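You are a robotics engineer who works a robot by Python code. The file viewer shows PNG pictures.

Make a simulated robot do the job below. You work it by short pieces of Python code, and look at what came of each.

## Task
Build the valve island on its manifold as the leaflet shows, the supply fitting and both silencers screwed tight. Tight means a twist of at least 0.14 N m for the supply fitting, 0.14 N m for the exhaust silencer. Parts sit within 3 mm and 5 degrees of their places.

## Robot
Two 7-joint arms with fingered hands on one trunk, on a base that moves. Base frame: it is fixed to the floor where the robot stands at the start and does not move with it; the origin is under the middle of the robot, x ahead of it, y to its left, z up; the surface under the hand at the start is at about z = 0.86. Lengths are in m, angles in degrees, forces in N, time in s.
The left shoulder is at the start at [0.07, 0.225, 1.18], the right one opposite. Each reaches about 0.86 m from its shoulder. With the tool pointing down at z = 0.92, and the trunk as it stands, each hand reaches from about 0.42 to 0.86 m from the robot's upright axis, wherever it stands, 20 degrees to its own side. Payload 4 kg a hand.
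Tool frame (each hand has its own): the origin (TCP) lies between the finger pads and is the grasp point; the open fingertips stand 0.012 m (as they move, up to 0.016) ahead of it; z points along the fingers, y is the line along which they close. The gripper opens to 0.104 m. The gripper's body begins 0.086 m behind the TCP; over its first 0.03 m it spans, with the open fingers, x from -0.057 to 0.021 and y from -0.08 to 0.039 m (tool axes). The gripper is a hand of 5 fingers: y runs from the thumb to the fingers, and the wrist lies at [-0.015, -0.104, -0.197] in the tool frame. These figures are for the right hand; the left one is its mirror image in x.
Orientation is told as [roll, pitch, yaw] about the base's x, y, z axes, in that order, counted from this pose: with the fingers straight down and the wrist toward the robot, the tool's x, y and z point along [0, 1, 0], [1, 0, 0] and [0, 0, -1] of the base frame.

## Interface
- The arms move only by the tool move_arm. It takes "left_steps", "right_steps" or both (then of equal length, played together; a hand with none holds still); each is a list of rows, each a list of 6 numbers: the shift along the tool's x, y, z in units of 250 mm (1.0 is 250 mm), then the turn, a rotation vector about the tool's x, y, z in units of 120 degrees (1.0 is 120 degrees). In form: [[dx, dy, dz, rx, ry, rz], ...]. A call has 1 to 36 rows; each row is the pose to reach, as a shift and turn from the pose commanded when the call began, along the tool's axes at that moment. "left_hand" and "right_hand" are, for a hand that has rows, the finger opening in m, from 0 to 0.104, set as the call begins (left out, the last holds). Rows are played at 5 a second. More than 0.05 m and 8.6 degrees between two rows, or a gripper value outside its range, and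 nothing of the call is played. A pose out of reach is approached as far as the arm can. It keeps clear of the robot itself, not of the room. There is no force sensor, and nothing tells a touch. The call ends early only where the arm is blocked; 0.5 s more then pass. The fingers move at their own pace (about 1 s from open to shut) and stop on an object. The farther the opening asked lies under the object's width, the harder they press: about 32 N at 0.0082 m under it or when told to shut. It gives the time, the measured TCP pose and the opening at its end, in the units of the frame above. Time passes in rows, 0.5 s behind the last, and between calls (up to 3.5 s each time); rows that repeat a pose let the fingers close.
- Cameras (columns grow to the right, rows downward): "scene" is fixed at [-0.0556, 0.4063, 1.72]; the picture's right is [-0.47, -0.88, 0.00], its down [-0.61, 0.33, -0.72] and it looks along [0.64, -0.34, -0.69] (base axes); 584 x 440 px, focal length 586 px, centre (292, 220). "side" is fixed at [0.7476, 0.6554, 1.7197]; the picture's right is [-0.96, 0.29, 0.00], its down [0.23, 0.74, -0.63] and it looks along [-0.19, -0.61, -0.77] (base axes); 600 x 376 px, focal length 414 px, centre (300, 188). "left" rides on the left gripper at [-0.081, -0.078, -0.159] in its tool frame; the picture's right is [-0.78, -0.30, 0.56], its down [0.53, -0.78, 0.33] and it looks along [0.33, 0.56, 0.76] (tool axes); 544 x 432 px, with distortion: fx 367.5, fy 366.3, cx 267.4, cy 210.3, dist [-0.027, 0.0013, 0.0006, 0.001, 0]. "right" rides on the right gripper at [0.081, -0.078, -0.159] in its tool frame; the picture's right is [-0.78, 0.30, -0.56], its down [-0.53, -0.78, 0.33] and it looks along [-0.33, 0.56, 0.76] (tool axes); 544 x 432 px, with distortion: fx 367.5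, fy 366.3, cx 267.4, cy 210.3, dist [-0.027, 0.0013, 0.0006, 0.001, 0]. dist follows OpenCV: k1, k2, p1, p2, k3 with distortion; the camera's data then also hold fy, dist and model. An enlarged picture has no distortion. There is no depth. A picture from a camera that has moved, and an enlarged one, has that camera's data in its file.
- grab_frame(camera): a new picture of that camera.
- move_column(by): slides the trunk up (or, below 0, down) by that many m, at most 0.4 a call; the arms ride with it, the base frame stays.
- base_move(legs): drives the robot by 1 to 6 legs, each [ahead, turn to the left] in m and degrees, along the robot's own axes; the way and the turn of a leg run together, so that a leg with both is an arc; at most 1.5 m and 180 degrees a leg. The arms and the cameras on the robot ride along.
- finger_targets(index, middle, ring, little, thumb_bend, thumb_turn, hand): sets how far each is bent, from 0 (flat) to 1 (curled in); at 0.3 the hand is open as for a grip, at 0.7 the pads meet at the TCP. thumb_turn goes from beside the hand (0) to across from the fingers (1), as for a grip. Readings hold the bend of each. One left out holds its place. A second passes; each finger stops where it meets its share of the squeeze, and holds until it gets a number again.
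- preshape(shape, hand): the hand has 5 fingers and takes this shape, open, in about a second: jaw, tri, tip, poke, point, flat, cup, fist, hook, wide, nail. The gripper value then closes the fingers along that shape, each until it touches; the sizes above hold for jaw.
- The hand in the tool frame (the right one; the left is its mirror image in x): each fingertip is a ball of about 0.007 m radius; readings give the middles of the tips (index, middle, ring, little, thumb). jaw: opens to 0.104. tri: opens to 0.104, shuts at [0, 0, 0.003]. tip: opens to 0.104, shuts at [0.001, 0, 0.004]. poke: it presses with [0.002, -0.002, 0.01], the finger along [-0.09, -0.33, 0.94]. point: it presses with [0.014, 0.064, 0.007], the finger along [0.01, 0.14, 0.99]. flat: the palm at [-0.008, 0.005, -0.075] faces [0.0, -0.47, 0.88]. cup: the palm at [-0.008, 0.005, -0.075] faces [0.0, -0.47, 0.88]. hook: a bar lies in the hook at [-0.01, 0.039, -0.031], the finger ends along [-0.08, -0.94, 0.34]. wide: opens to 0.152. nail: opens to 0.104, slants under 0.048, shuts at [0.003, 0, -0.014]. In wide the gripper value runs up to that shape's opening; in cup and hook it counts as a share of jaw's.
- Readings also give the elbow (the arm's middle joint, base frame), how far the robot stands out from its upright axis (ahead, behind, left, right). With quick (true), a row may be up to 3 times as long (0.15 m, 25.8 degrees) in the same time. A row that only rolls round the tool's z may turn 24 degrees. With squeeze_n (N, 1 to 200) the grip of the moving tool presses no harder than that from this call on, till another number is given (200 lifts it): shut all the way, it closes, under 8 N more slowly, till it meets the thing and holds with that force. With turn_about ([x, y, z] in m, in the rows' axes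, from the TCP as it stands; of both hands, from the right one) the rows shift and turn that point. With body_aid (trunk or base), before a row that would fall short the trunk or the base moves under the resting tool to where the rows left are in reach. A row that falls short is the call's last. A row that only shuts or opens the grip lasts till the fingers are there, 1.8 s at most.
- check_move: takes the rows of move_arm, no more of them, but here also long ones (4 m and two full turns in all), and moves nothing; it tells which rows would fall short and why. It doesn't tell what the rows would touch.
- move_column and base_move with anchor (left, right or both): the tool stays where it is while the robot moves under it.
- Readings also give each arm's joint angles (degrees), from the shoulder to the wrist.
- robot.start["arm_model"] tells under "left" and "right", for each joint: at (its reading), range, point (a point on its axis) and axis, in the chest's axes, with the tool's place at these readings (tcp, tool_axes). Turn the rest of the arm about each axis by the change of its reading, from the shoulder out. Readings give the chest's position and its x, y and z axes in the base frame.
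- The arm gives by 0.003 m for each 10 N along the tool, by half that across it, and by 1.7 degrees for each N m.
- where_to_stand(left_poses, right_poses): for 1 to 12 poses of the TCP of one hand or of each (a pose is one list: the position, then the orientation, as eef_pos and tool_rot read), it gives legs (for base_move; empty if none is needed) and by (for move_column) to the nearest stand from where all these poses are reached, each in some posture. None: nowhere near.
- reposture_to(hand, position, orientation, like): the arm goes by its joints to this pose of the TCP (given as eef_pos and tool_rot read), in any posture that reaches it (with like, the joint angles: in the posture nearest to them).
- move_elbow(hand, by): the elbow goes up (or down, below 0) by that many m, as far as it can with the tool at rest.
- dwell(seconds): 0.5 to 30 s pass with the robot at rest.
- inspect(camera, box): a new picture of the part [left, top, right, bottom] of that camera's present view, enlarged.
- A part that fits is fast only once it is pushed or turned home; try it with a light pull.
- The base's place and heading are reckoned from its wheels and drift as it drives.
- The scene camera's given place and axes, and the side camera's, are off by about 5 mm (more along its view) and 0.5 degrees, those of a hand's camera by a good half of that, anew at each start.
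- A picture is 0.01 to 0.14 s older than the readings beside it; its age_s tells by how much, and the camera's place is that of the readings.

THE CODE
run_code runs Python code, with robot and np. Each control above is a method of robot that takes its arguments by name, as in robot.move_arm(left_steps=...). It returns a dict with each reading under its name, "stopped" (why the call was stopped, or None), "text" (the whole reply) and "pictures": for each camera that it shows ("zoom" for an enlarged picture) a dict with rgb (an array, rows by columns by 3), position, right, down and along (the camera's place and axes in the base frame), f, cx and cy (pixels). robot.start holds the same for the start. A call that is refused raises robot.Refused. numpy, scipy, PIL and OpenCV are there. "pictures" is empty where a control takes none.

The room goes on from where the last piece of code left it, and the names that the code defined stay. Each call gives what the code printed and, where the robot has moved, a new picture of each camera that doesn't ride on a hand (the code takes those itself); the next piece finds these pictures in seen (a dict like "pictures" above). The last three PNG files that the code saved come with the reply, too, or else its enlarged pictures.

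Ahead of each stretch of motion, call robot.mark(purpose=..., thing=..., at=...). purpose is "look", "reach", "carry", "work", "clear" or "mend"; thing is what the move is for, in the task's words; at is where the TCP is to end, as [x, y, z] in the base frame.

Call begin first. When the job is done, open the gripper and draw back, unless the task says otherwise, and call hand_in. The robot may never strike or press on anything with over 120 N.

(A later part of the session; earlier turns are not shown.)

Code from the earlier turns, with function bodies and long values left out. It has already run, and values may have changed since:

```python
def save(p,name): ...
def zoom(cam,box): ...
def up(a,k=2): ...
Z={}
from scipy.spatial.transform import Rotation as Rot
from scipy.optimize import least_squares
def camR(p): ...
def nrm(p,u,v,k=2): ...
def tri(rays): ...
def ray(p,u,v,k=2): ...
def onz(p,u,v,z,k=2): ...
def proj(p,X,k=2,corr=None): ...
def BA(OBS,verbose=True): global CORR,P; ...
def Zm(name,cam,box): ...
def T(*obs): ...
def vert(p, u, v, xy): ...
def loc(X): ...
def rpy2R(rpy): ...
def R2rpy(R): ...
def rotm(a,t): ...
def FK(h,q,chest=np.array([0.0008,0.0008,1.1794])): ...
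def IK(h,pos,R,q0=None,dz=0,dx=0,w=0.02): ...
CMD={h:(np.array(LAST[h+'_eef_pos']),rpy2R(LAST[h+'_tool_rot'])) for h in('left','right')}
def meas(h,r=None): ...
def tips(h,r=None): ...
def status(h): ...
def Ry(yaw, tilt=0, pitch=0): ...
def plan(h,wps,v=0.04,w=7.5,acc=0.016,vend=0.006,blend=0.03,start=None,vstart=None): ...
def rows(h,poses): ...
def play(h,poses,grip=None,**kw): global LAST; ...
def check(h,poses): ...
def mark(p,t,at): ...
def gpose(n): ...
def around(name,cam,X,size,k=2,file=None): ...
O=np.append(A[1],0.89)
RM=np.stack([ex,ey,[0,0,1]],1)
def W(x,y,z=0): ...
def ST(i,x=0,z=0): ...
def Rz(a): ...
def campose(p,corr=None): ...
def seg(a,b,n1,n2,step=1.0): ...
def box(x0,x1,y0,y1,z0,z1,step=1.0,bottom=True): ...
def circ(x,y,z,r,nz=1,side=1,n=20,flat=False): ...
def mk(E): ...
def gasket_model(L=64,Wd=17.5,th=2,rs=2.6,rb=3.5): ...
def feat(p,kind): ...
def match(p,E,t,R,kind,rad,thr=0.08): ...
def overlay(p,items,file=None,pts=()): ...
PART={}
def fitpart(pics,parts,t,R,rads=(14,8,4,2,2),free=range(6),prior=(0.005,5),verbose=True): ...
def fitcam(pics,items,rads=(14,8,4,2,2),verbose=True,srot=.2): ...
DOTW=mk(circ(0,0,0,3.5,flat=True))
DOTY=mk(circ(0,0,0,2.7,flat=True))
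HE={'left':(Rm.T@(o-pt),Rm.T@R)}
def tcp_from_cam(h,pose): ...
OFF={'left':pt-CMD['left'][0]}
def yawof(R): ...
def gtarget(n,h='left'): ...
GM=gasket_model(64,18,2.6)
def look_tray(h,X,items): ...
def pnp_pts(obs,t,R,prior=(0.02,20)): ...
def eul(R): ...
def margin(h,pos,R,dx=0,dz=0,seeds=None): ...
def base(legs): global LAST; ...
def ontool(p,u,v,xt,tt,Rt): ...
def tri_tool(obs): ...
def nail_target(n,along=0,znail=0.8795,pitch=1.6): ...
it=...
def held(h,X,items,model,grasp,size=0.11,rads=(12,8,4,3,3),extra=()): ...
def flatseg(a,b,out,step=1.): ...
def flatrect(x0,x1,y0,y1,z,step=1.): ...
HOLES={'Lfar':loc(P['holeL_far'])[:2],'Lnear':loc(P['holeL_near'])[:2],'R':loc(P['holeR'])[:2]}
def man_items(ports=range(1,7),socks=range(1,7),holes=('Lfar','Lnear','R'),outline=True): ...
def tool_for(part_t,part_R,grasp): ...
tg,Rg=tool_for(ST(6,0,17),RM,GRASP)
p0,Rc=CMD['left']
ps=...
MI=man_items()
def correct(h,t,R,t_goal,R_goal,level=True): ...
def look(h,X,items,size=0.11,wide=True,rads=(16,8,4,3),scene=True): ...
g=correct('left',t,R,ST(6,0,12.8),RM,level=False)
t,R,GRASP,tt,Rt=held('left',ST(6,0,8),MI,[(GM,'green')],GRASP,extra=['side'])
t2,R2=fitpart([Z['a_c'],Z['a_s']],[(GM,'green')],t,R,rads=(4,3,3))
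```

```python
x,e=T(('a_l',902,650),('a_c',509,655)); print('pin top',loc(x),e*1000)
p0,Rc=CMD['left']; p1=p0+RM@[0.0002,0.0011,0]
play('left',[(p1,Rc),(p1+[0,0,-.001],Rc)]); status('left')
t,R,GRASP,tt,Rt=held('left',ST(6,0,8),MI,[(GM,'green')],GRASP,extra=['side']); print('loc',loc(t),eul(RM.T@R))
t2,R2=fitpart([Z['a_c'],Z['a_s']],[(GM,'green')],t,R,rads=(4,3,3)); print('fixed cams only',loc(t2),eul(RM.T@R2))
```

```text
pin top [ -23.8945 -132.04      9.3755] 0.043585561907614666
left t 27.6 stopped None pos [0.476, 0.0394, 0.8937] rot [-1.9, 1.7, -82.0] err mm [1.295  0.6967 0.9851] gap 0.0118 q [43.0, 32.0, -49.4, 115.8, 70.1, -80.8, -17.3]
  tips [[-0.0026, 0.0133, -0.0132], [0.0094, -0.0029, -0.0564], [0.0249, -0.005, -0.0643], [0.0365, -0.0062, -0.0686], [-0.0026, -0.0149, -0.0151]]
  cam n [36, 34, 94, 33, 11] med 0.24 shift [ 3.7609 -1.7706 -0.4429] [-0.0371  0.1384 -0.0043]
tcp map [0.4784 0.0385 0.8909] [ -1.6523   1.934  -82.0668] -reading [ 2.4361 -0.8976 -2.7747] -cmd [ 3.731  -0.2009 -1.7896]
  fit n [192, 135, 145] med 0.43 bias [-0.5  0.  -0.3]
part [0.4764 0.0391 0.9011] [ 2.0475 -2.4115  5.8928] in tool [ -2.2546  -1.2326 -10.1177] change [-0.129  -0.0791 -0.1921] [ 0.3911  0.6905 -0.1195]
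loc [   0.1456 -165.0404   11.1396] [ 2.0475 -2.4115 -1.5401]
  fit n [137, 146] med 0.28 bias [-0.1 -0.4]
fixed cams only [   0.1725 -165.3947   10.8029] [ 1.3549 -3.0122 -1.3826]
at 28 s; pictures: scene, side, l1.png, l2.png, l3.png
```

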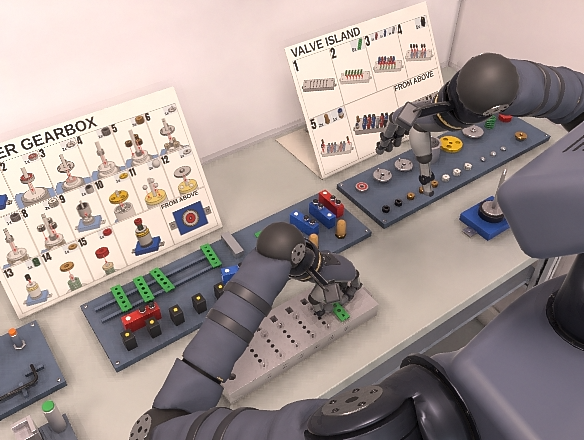

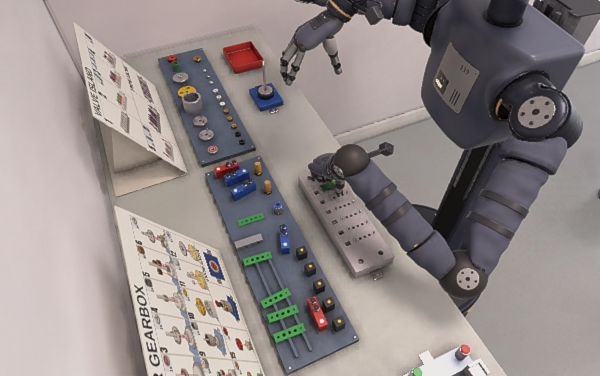

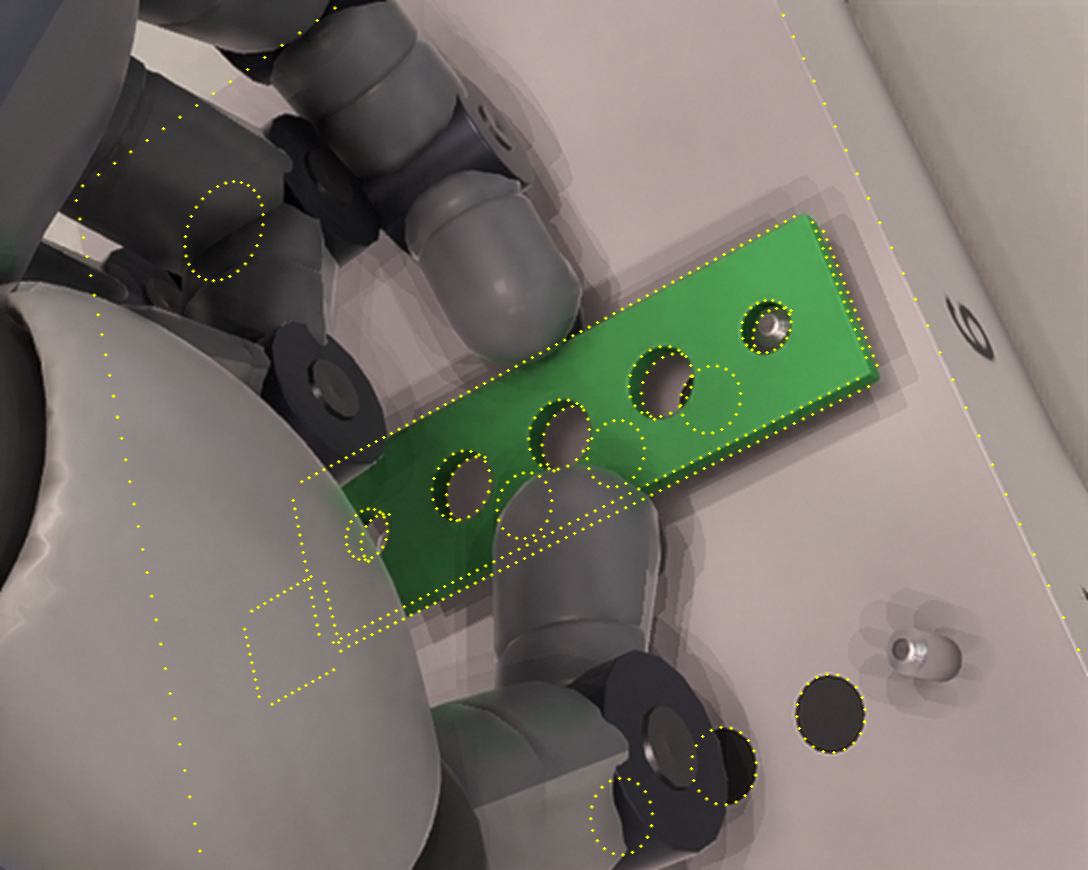

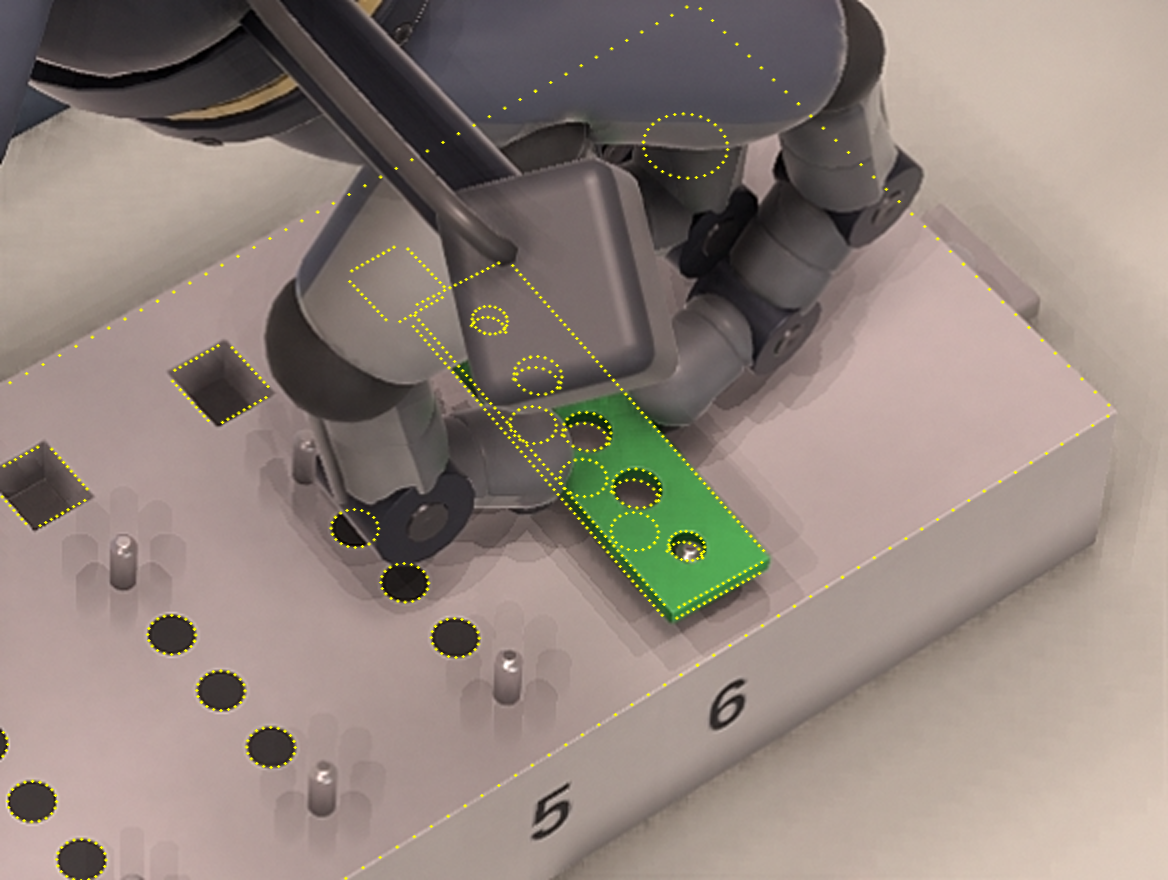

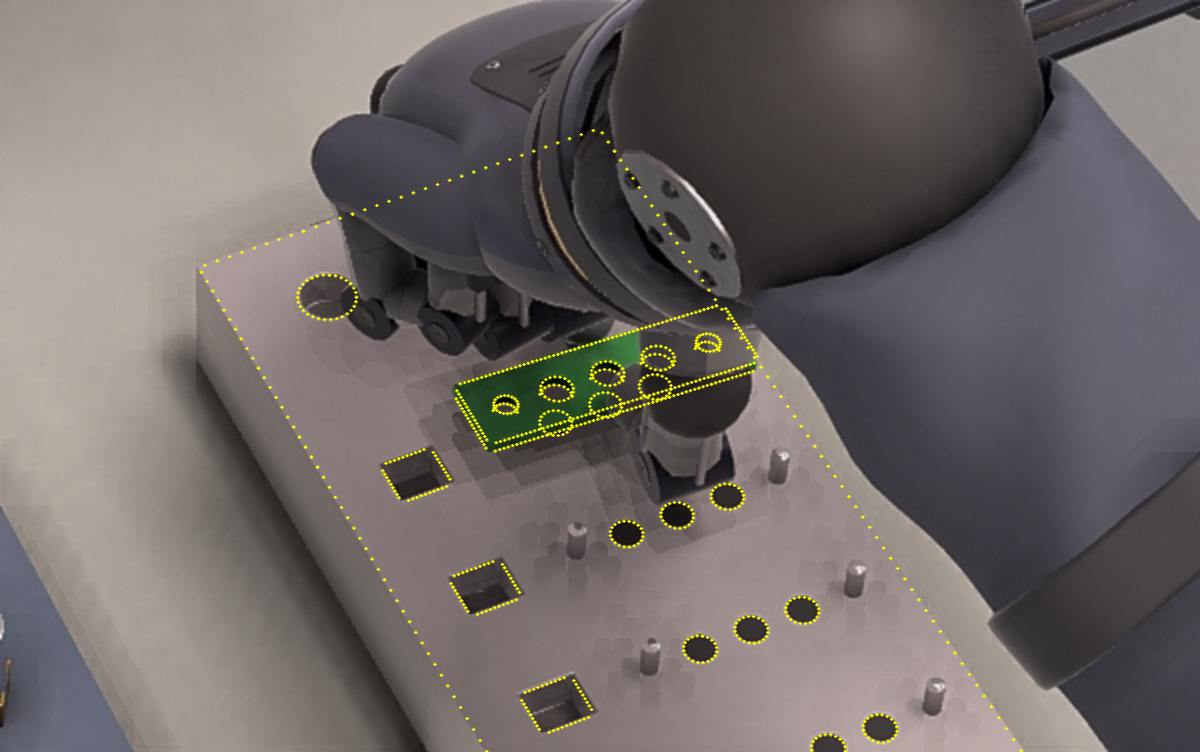

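```python
tm=(t+t2)/2
g=correct('left',tm,R,ST(6,0,4.3),RM,level=False); p0,Rc=CMD['left']
play('left',[(np.array([*g[0][:2],p0[2]-.0007]),g[1]),(g[0]+[0,0,.0035],g[1]),(g[0]+[0,0,.0015],g[1]),g]); status('left')
t,R,GRASP,tt,Rt=held('left',ST(6,0,5),MI,[(GM,'green')],GRASP,extra=['side']); print('loc',loc(t),eul(RM.T@R))
```

```text
left t 28.8 stopped None pos [0.4763, 0.0391, 0.888] rot [-1.9, 1.8, -80.7] err mm [1.7699 0.1469 1.9563] gap 0.0117 q [42.2, 32.2, -49.6, 115.7, 68.8, -80.0, -16.6]
  tips [[-0.0026, 0.0133, -0.0132], [0.0094, -0.0029, -0.0564], [0.0249, -0.005, -0.0643], [0.0365, -0.0062, -0.0686], [-0.003, -0.0157, -0.0152]]
  cam n [49, 31, 61, 33, 10] med 0.35 shift [  7.4533  -4.5952 -10.3683] [ 0.0339  0.0486 -0.0707]
tcp map [0.4821 0.0361 0.8742] [ -1.5544   2.0555 -80.8487] -reading [  5.8481  -3.0418 -13.822 ] -cmd [  7.618   -2.8949 -11.8657]
  fit n [176, 5, 10] med 0.3 bias [0.3 1.3 0.1]
part [0.4815 0.0354 0.8813] [ 2.4647 -2.5975  8.4809] in tool [-0.9032  0.2888 -7.0662] change [1.3514 1.5214 3.0514] [ 0.2517  0.0494 -1.4018]
loc [   4.7852 -169.3794   -8.7488] [ 2.4647 -2.5975  1.0479]
at 29 s; pictures: scene, side, l1.png, l2.png, l3.png
```

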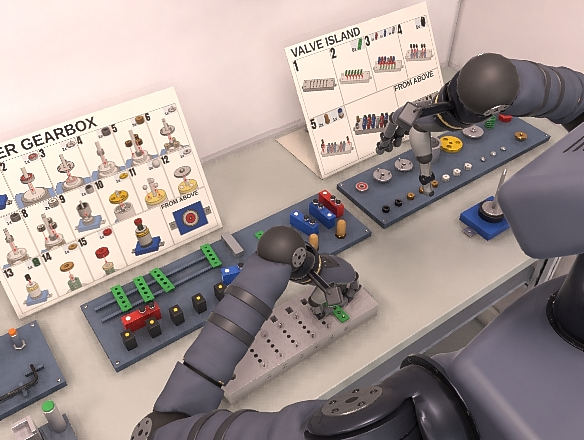

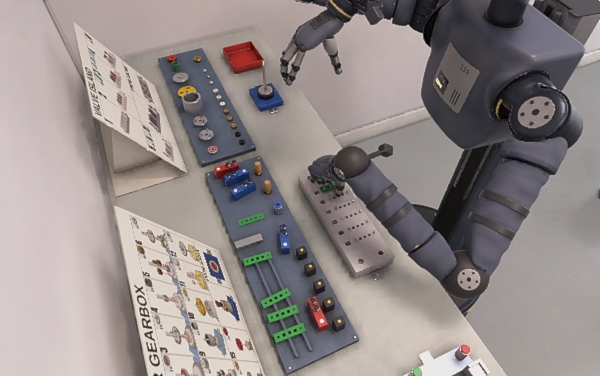

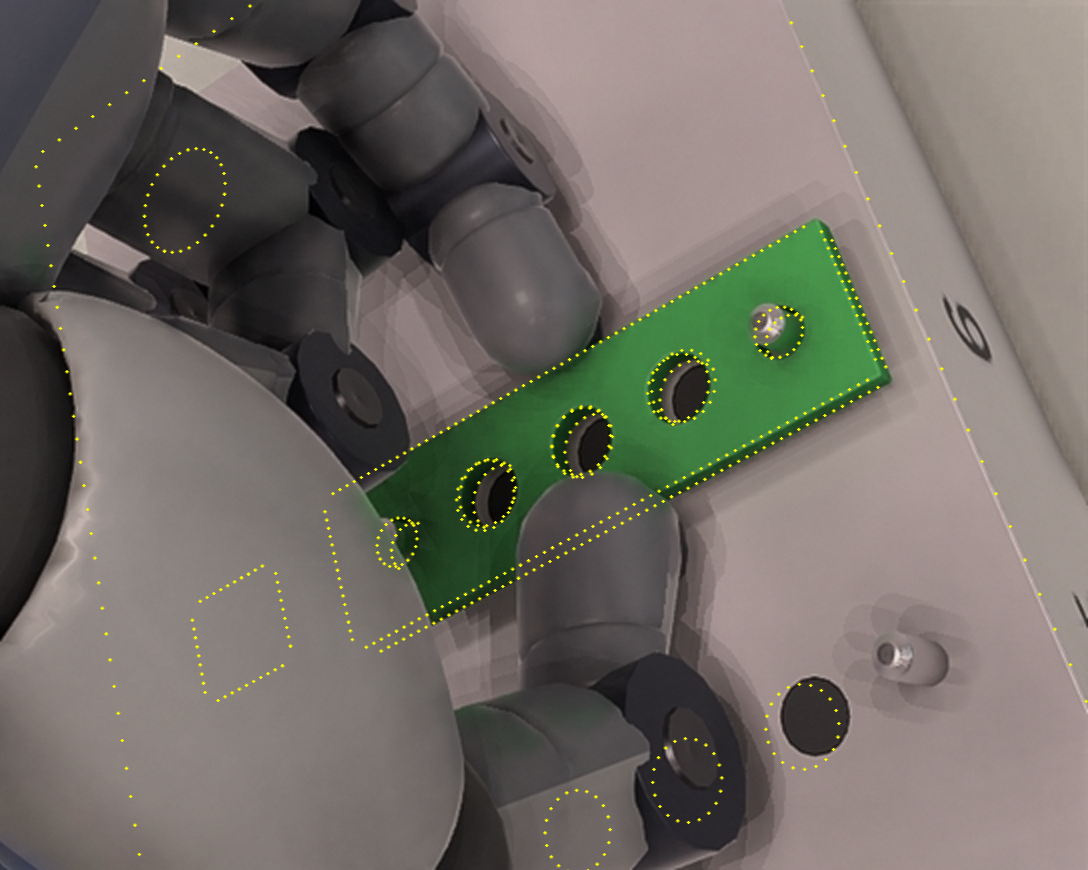

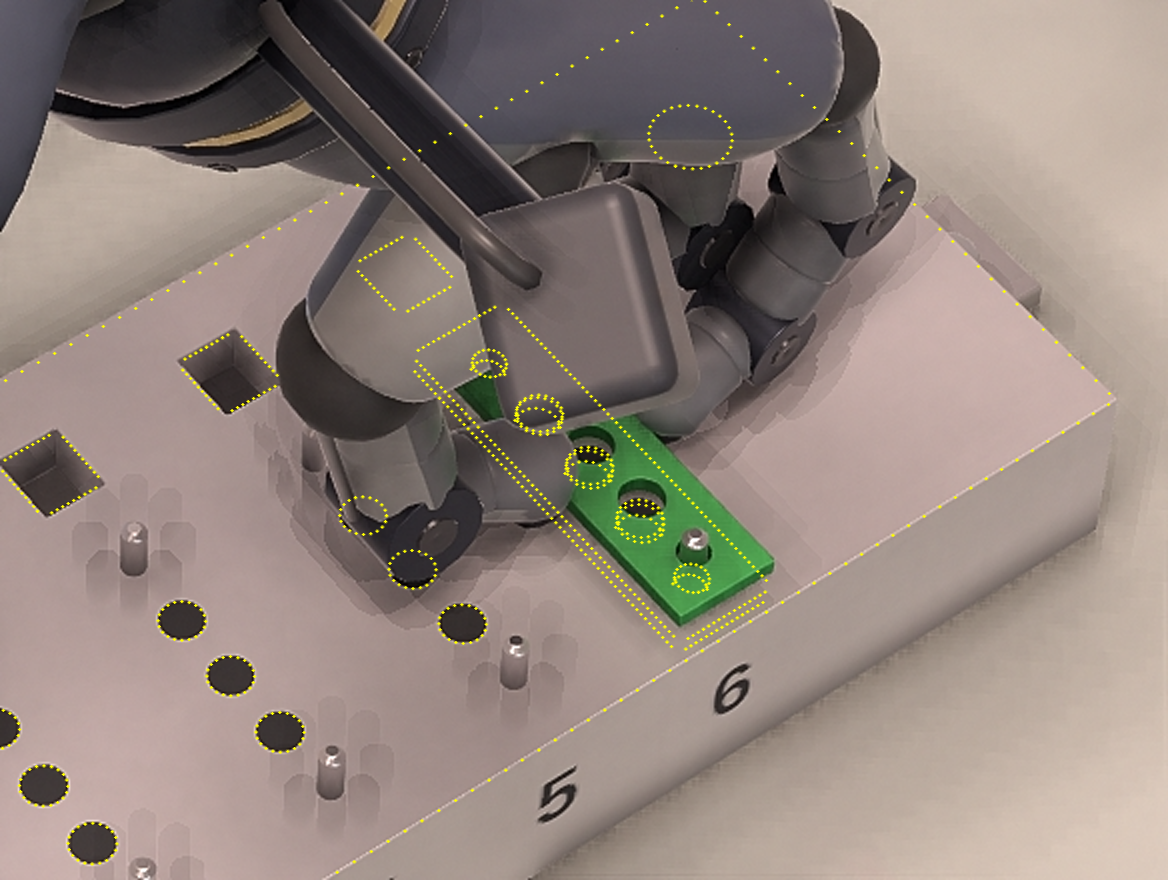

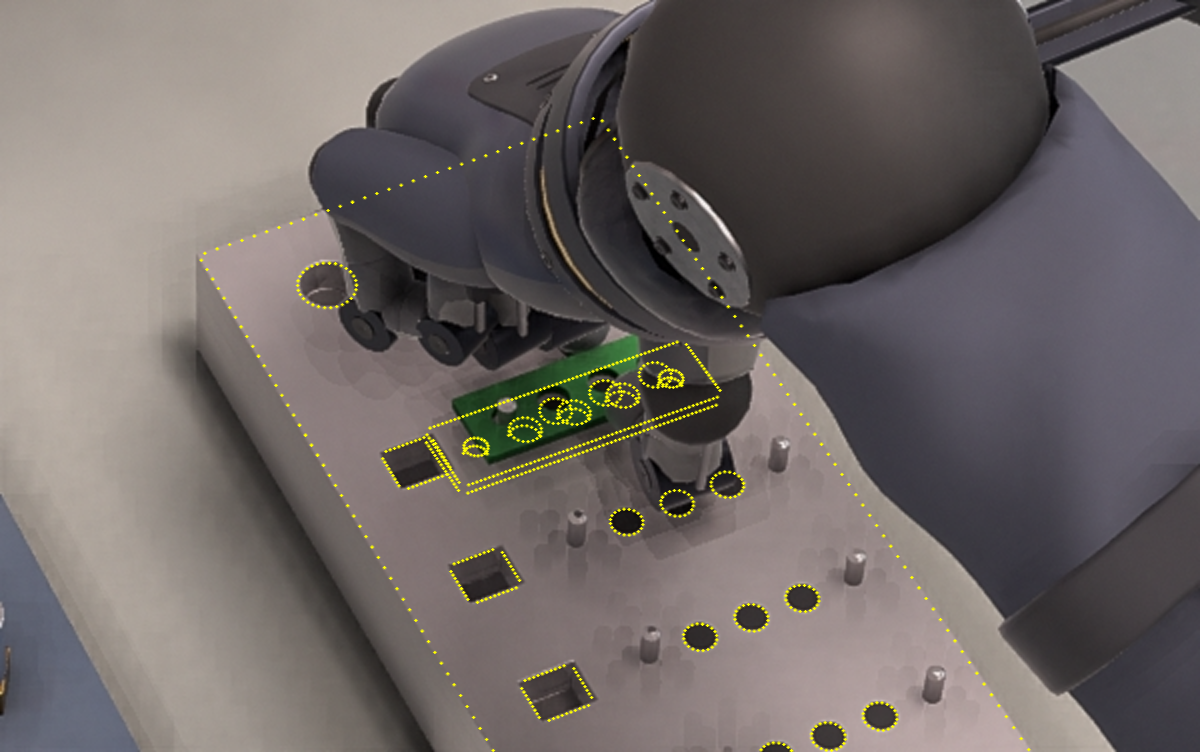

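```python
DR={('left','tray'):np.array([.0022,-.0015,-.001]),('left','man'):np.array([.0021,-.0012,-.0022])}
OFFS={('left','tray'):np.array([.0024,.0011,.0002]),('left','man'):np.array([.0036,.0002,-.0015])}
def cam_from_tcp(h,tt,Rt): return tt+Rt@HE[h][0],Rt@HE[h][1]
def fitcam(pics,items,init,rads=(10,6,3,3),verbose=True,srot=.15,spos=.001,pivot=None):
    o,R=init; o0,R0=o.copy(),R.copy(); piv=R0.T@(pivot-o0)
    for rad in rads:
        for p in pics: p['pose']=(o,R)
        M=[]
        for p in pics:
            for E,k,t,Rp in items:
                i,q,n=match(p,E,t,Rp,k,max(2.5,rad*p['f']/900))
                if len(i)>7: M.append((p,t+E[i,:3]@Rp.T,q,n,k))
        def res(x):
            ps=(o+x[:3],Rot.from_rotvec(x[3:6]).as_matrix()@R)
            for p in pics: p['pose']=ps
            return np.concatenate([np.sum((proj(p,X,1)-q)*n,1)+(0 if k=='rgb' else x[6+j]*1000) for j,(p,X,q,n,k) in enumerate(M)]+[x[6:]*1000])
        def res2(x):
            r=res(x); f=max(.5,rad/6); ps=pics[0]['pose']
            return np.concatenate([np.sign(r)*f*np.sqrt(np.log1p((r/f)**2)),(ps[0]+ps[1]@piv-pivot)/spos,np.degrees(Rot.from_matrix(ps[1]@R0.T).as_rotvec())/srot])
        s=least_squares(res2,np.zeros(6+len(M)),x_scale=1e-3); r=res(s.x); o,R=pics[0]['pose']
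    if verbose: print('  cam n',[len(m[1]) for m in M],'med',np.round(np.median(abs(r)),2),'shift',np.round((o+R@piv-pivot)*1000,1),np.round(np.degrees(Rot.from_matrix(R@R0.T).as_rotvec()),2))
    return o,R
def look(h,X,items,size=0.11,rads=(10,6,3,3),scene=True):
    zone='tray' if CMD[h][0][0]>0.56 else 'man'
    a=around('a_l',h,X,size); pics=[a,Zm('a_w',h,[244,192,544,432] if h=='left' else [0,192,300,432]),Zm('a_w2',h,[244,0,544,240] if h=='left' else [0,0,300,240])]
    pm,Rm=meas(h); t0=pm+DR[h,zone]
    ps=fitcam(pics,items,cam_from_tcp(h,t0,DROT[h]@Rm),rads=rads,pivot=t0); tt,Rt=tcp_from_cam(h,ps); OFF[h]=tt-CMD[h][0]
    if np.linalg.norm(tt-t0)<.004: DR[h,zone]=.7*DR[h,zone]+.3*(tt-pm); OFFS[h,zone]=.6*OFFS[h,zone]+.4*OFF[h]
    else: print('?? camera fit far from reading')
    print('tcp map',tt,np.round(R2rpy(Rt),1),'-reading',np.round((tt-pm)*1000,1),'-cmd',np.round(OFF[h]*1000,1))
    return a,(around('a_c','scene',X,size) if scene else None),tt,Rt
DROT={'left':Rot.from_euler('xy',[.3,.25],degrees=True).as_matrix()}
ONTRAY={'g1','g2','g3','g5','g6','blue0','redL','blue1','blue2','redR','blank','coil1','coil2','coil3','coil4','coil5'}
def tray_items(excl=()):
    it=[]
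    for n in sorted(ONTRAY-set(excl)):
        if n[0]=='g': it.append((GM,'green')+PART[n])
        elif n.startswith('coil'): it.append((DOTY,'yellow',P[n],np.eye(3)))
        elif n!='blank': it.append((DOTW,'bright',P[n+'_dot'],np.eye(3)))
    return it
def leave_to(h,wps,grip,hold=3,up=0.035,**kw):
    p0,Rc=CMD[h]
    ps=[(p0,Rc)]*hold+plan(h,[(p0+[0,0,up],Rc)]+wps,vstart=.004,blend=.025,**kw)
    c=check(h,ps)
    if not c.startswith('every row'): print(c); raise Exception('reach')
    play(h,ps,grip)
def over(g,dz): return (g[0]+[0,0,dz],g[1])
tg,Rg=nail_target('g1',-0.001,pitch=-1.2); g=(tg-OFFS['left','tray']+[0,0,.001],Rg)
mark('reach','gasket',tg)
leave_to('left',[over(g,.06),g],0.028,up=.05,vend=.003); status('left')
a,c_,tt,Rt=look('left',PART['g1'][0],tray_items()); print('to go',(tg-tt)*1000)
overlay(a,tray_items(),'l1.png');save(up(c_['rgb']),'l2.png'); around('v','scene',ST(6),0.1,file='l3.png');
```

```text
left t 33.9 stopped None pos [0.6834, 0.3654, 0.875] rot [0.1, -1.0, -84.9] err mm [-0.3975  2.3224 -0.1116] gap 0.0288 q [64.5, 34.9, -37.7, 34.9, 86.4, -94.8, -93.0]
  tips [[-0.0021, 0.022, -0.0149], [0.0084, -0.0038, -0.0475], [0.0248, -0.0063, -0.0549], [0.0369, -0.0095, -0.0617], [-0.0022, -0.0226, -0.0142]]
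  cam n [211, 80, 20, 150, 39, 20, 20, 20, 20, 20, 15, 103, 49, 20] med 0.31 shift [0.2 0.6 0.8] [-0.09 -0.29 -0.06]
tcp map [0.6858 0.3645 0.8748] [  0.2  -0.8 -85. ] -reading [ 2.4 -0.9 -0.2] -cmd [ 2.   1.4 -0.3]
to go [ 0.3786 -0.2908 -0.48  ]
at 34 s; pictures: scene, side, l1.png, l2.png, l3.png
```

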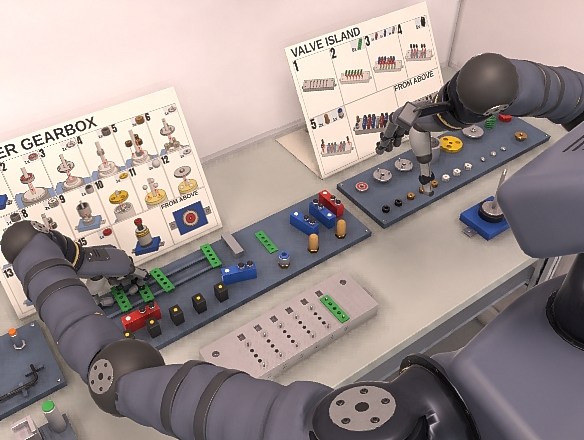

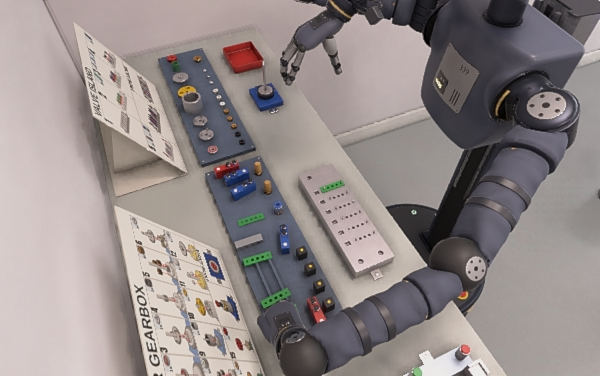

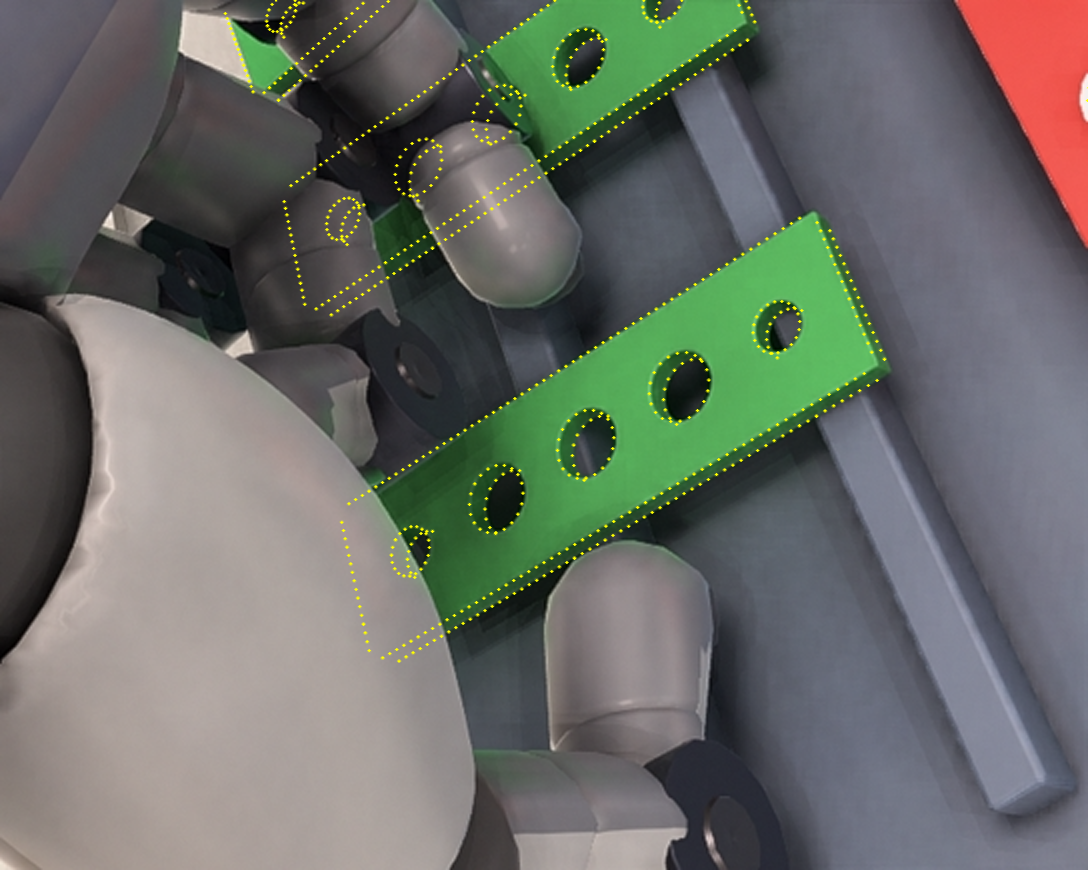

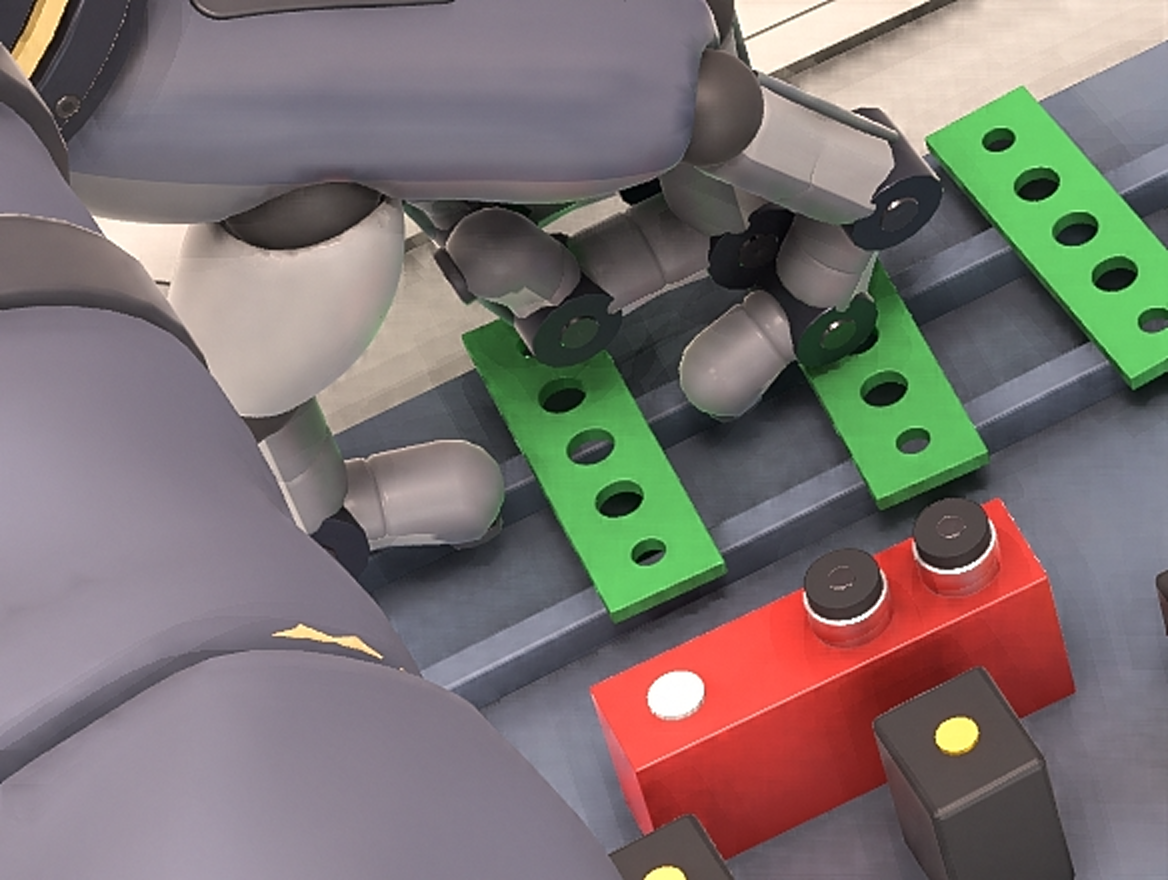

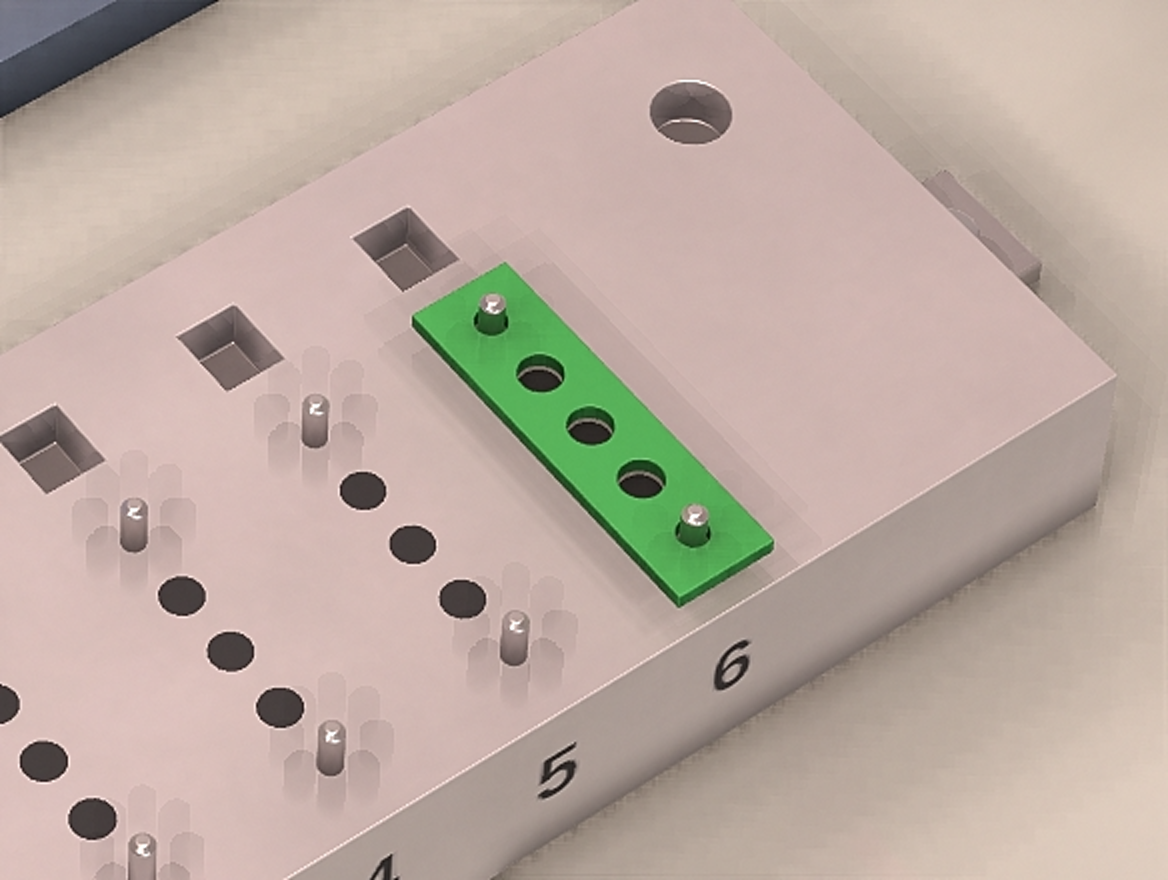

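```python
def seated(model,t,R,cams=('scene','side'),size=.1,free=range(6),rads=(6,4,3,3)):
    pics=[around('v%d'%i,c,t,size) for i,c in enumerate(cams)]
    t2,R2=fitpart(pics,model,t,R,rads=rads,free=free); print('seated',loc(t2),eul(RM.T@R2)); return t2,R2
PLACED={}
PLACED['G6']=seated([(GM,'green')],ST(6,0,3),RM)
def close_nail(n,tg,tt):
    global GRASP
    p0,Rc=CMD['left']; p1=p0+(tg-tt)
    if np.linalg.norm(tg-tt)>.002: play('left',[((p0+p1)/2,Rc),(p1,Rc)])
    play('left',[(p1,Rc)]*5,0.0,squeeze_n=5); status('left')
    ONTRAY.discard(n)
    a,c_,tt,Rt=look('left',PART[n][0],tray_items())
    t,R=fitpart([a,c_],[(GM,'green')],*PART[n],rads=(12,8,4,3,3)); GRASP=(Rt.T@(t-tt),Rt.T@R); print(t,eul(R),'in tool',GRASP[0]*1000)
    overlay(a,tray_items()+[(GM,'green',t,R)],'l1.png');overlay(c_,tray_items()+[(GM,'green',t,R)],'l2.png')
tg,Rg=nail_target('g1',-0.005,pitch=-1.2)
close_nail('g1',tg,tt)
```

```text
fit n [218, 225] med 0.14 bias [-0.1 -0.1]
seated [   0.3903 -165.3611    3.8665] [ 3.4297 -0.1486  0.1018]
left t 36.7 stopped None pos [0.6798, 0.365, 0.8754] rot [0.0, -1.2, -84.9] err mm [-0.3905  2.5529  0.7684] gap 0.0124 q [63.2, 35.8, -37.3, 37.7, 86.8, -94.8, -91.6]
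  tips [[-0.0037, 0.0132, -0.0132], [0.0086, -0.0026, -0.0574], [0.0253, -0.0056, -0.0632], [0.0359, -0.0065, -0.0692], [-0.0032, -0.0159, -0.0153]]
  cam n [71, 22, 42, 20, 20, 20, 20, 20, 92, 41, 20] med 0.23 shift [-0.3  0.3  0.8] [ 0.1  -0.3  -0.01]
tcp map [0.6818 0.364  0.8754] [  0.1  -0.8 -84.9] -reading [ 2. -1.  0.] -cmd [1.6 1.6 0.8]
  fit n [168, 188] med 0.49 bias [1.1 0.8]
[0.6853 0.3647 0.8835] [ 0.4988 -0.0106  5.1605] in tool [ 3.5032 -0.2851 -8.0538]
at 37 s; pictures: scene, side, l1.png, l2.png
```

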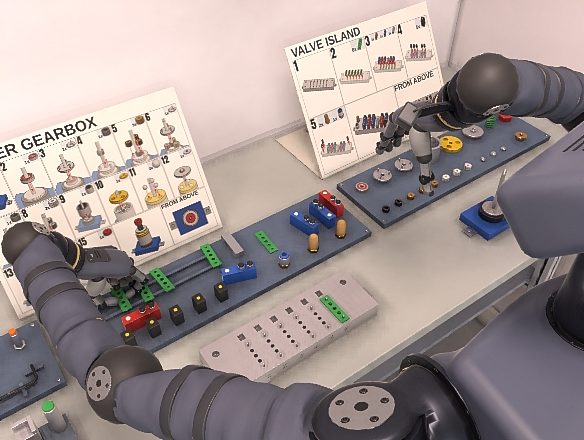

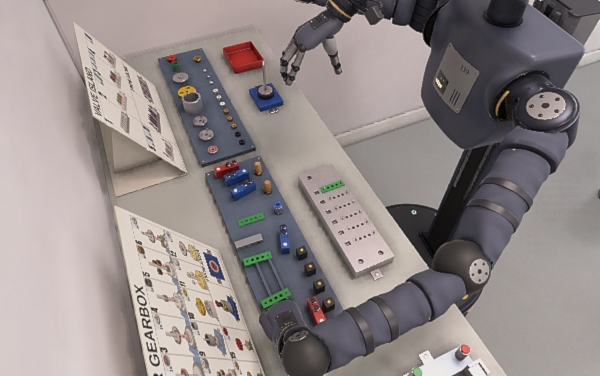

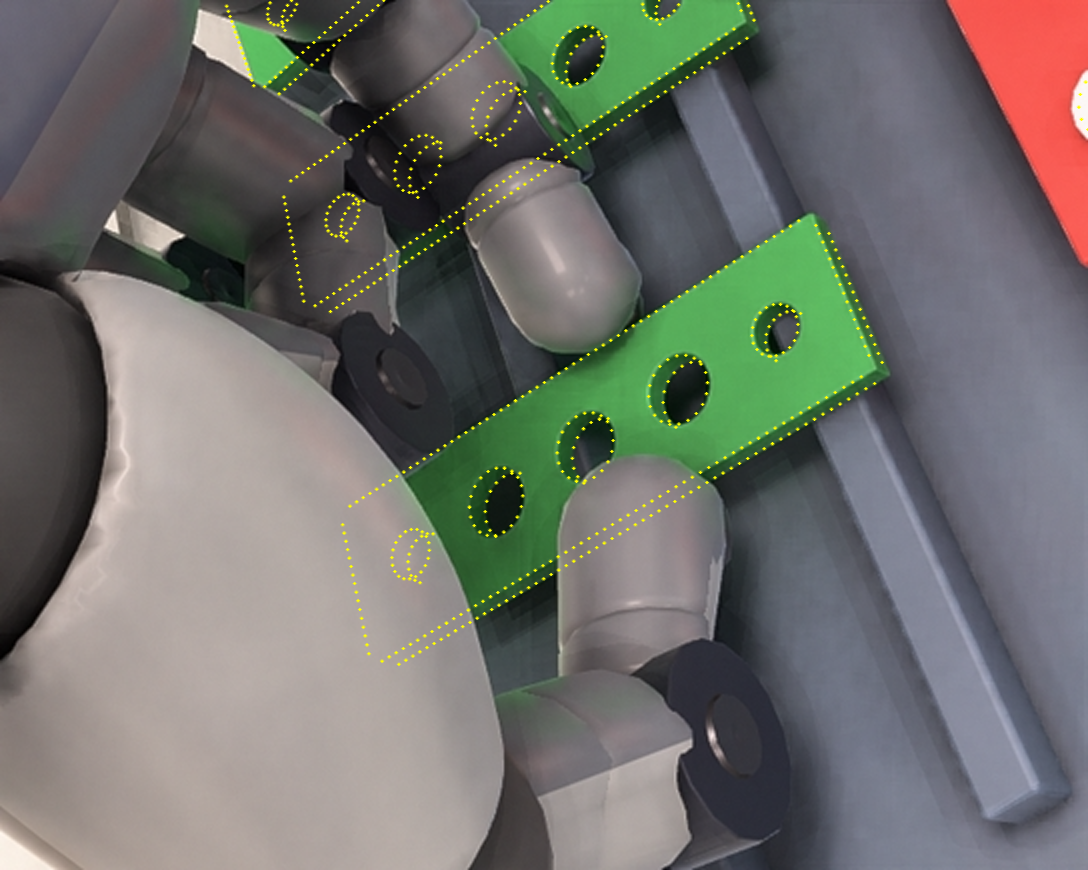

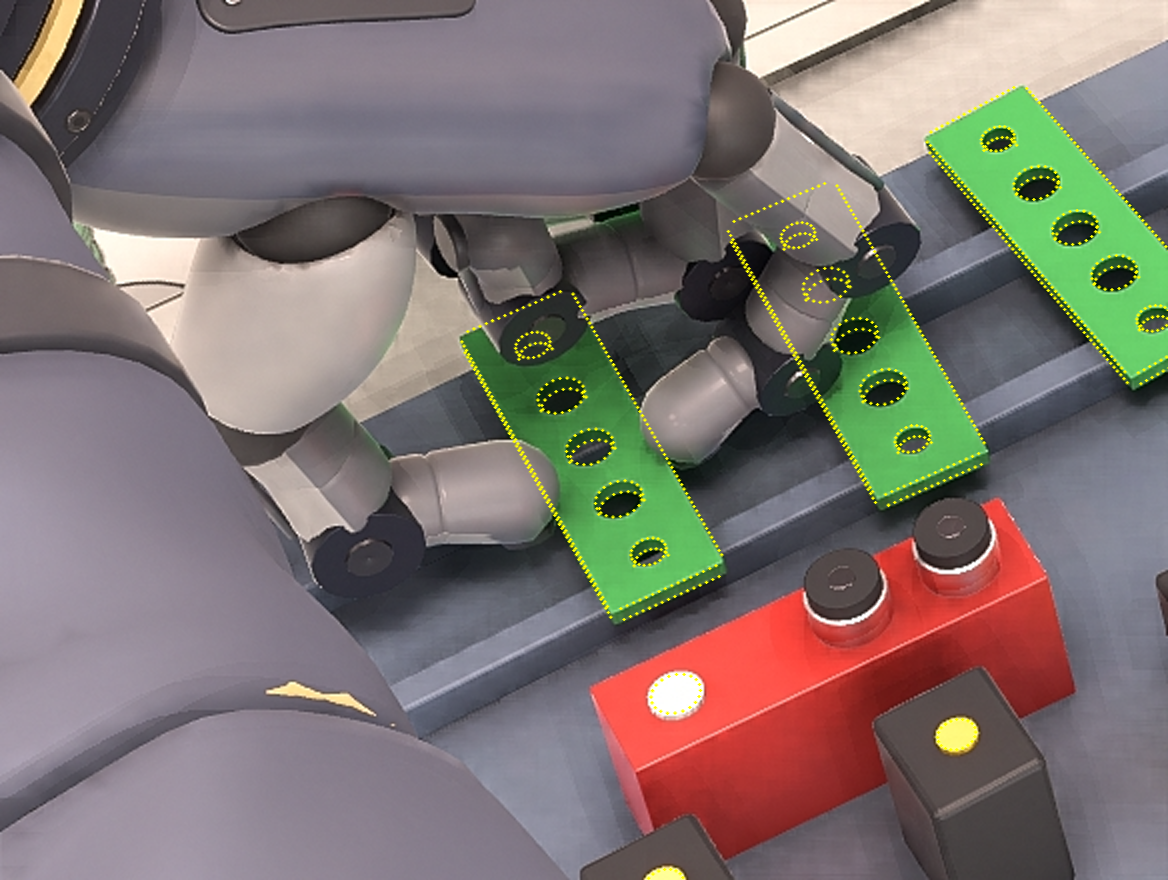

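```python
GDONE=[6]
def man_for(i):
    it=man_items(ports=[k for k in range(1,7) if k!=i and k not in GDONE],socks=[k for k in range(1,7) if k!=i])
    return it
def carry_gasket(i):
    global t,R,GRASP,tt,Rt,tm
    tg,Rg=tool_for(ST(i,0,15),RM,GRASP); p0,Rc=CMD['left']
    Rg=DROT['left'].T@Rg; g=tg-OFFS['left','man']
    mark('carry','gasket',tool_for(ST(i,0,4),RM,GRASP)[0])
    lift=[(p0+[0,0,dz],Rc) for dz in(.004,.011,.019)]
    ps=lift+plan('left',[(np.array([p0[0],p0[1],0.945]),Rc),(g+[0.01,0,0.04],Rg),(g,Rg)],v=.038,vend=.004,start=lift[-1])
    c=check('left',ps); assert c.startswith('every row'),c
    play('left',ps); status('left'); relook(i)
def relook(i):
    global t,R,GRASP,tt,Rt,tm,Rm_
    t,R,GRASP,tt,Rt=held('left',ST(i,0,8),man_for(i),[(GM,'green')],GRASP,extra=['side'],rads=(16,10,6,4,3)); print('loc',loc(t)+[0,33*(i-1),0],eul(RM.T@R))
    t2,R2=fitpart([Z['a_c'],Z['a_s']],[(GM,'green')],t,R,rads=(4,3,3)); print('fixed cams only',loc(t2)+[0,33*(i-1),0],eul(RM.T@R2)); tm=(t+t2)/2
carry_gasket(5)
```

```text
left t 40.7 stopped None pos [0.4693, 0.0685, 0.8988] rot [0.3, -1.5, -82.2] err mm [ 4.3527 -2.243   0.3496] gap 0.0123 q [38.8, 38.9, -45.2, 120.5, 73.0, -76.9, -21.6]
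  tips [[-0.0037, 0.0132, -0.0132], [0.0087, -0.002, -0.0568], [0.0253, -0.0056, -0.0632], [0.0359, -0.0065, -0.0692], [-0.0034, -0.0158, -0.014]]
  cam n [34, 10, 26, 88, 34, 15] med 0.2 shift [-0.   1.5 -0.2] [-0.05  0.02 -0.09]
tcp map [0.4714 0.0688 0.8964] [  0.1  -1.2 -82.3] -reading [ 2.1  0.3 -2.4] -cmd [ 6.4 -1.9 -2. ]
  fit n [177, 109, 165] med 0.49 bias [-0.4  0.2 -0.3]
part [0.4737 0.0706 0.9063] [-0.9442 -3.2248  7.8315] in tool [ 2.5348 -1.3164 -9.8835] change [-0.9685 -1.0313 -1.8297] [-1.025   3.2292  0.0509]
loc [ 1.5381 -1.4211 16.2919] [-0.9442 -3.2248  0.3986]
  fit n [110, 165] med 0.34 bias [-0.1 -0.4]
fixed cams only [ 1.4819 -1.713  16.1201] [-1.0329 -3.4302  0.2907]
at 41 s; pictures: scene, side, l1.png, l2.png, l3.png
```

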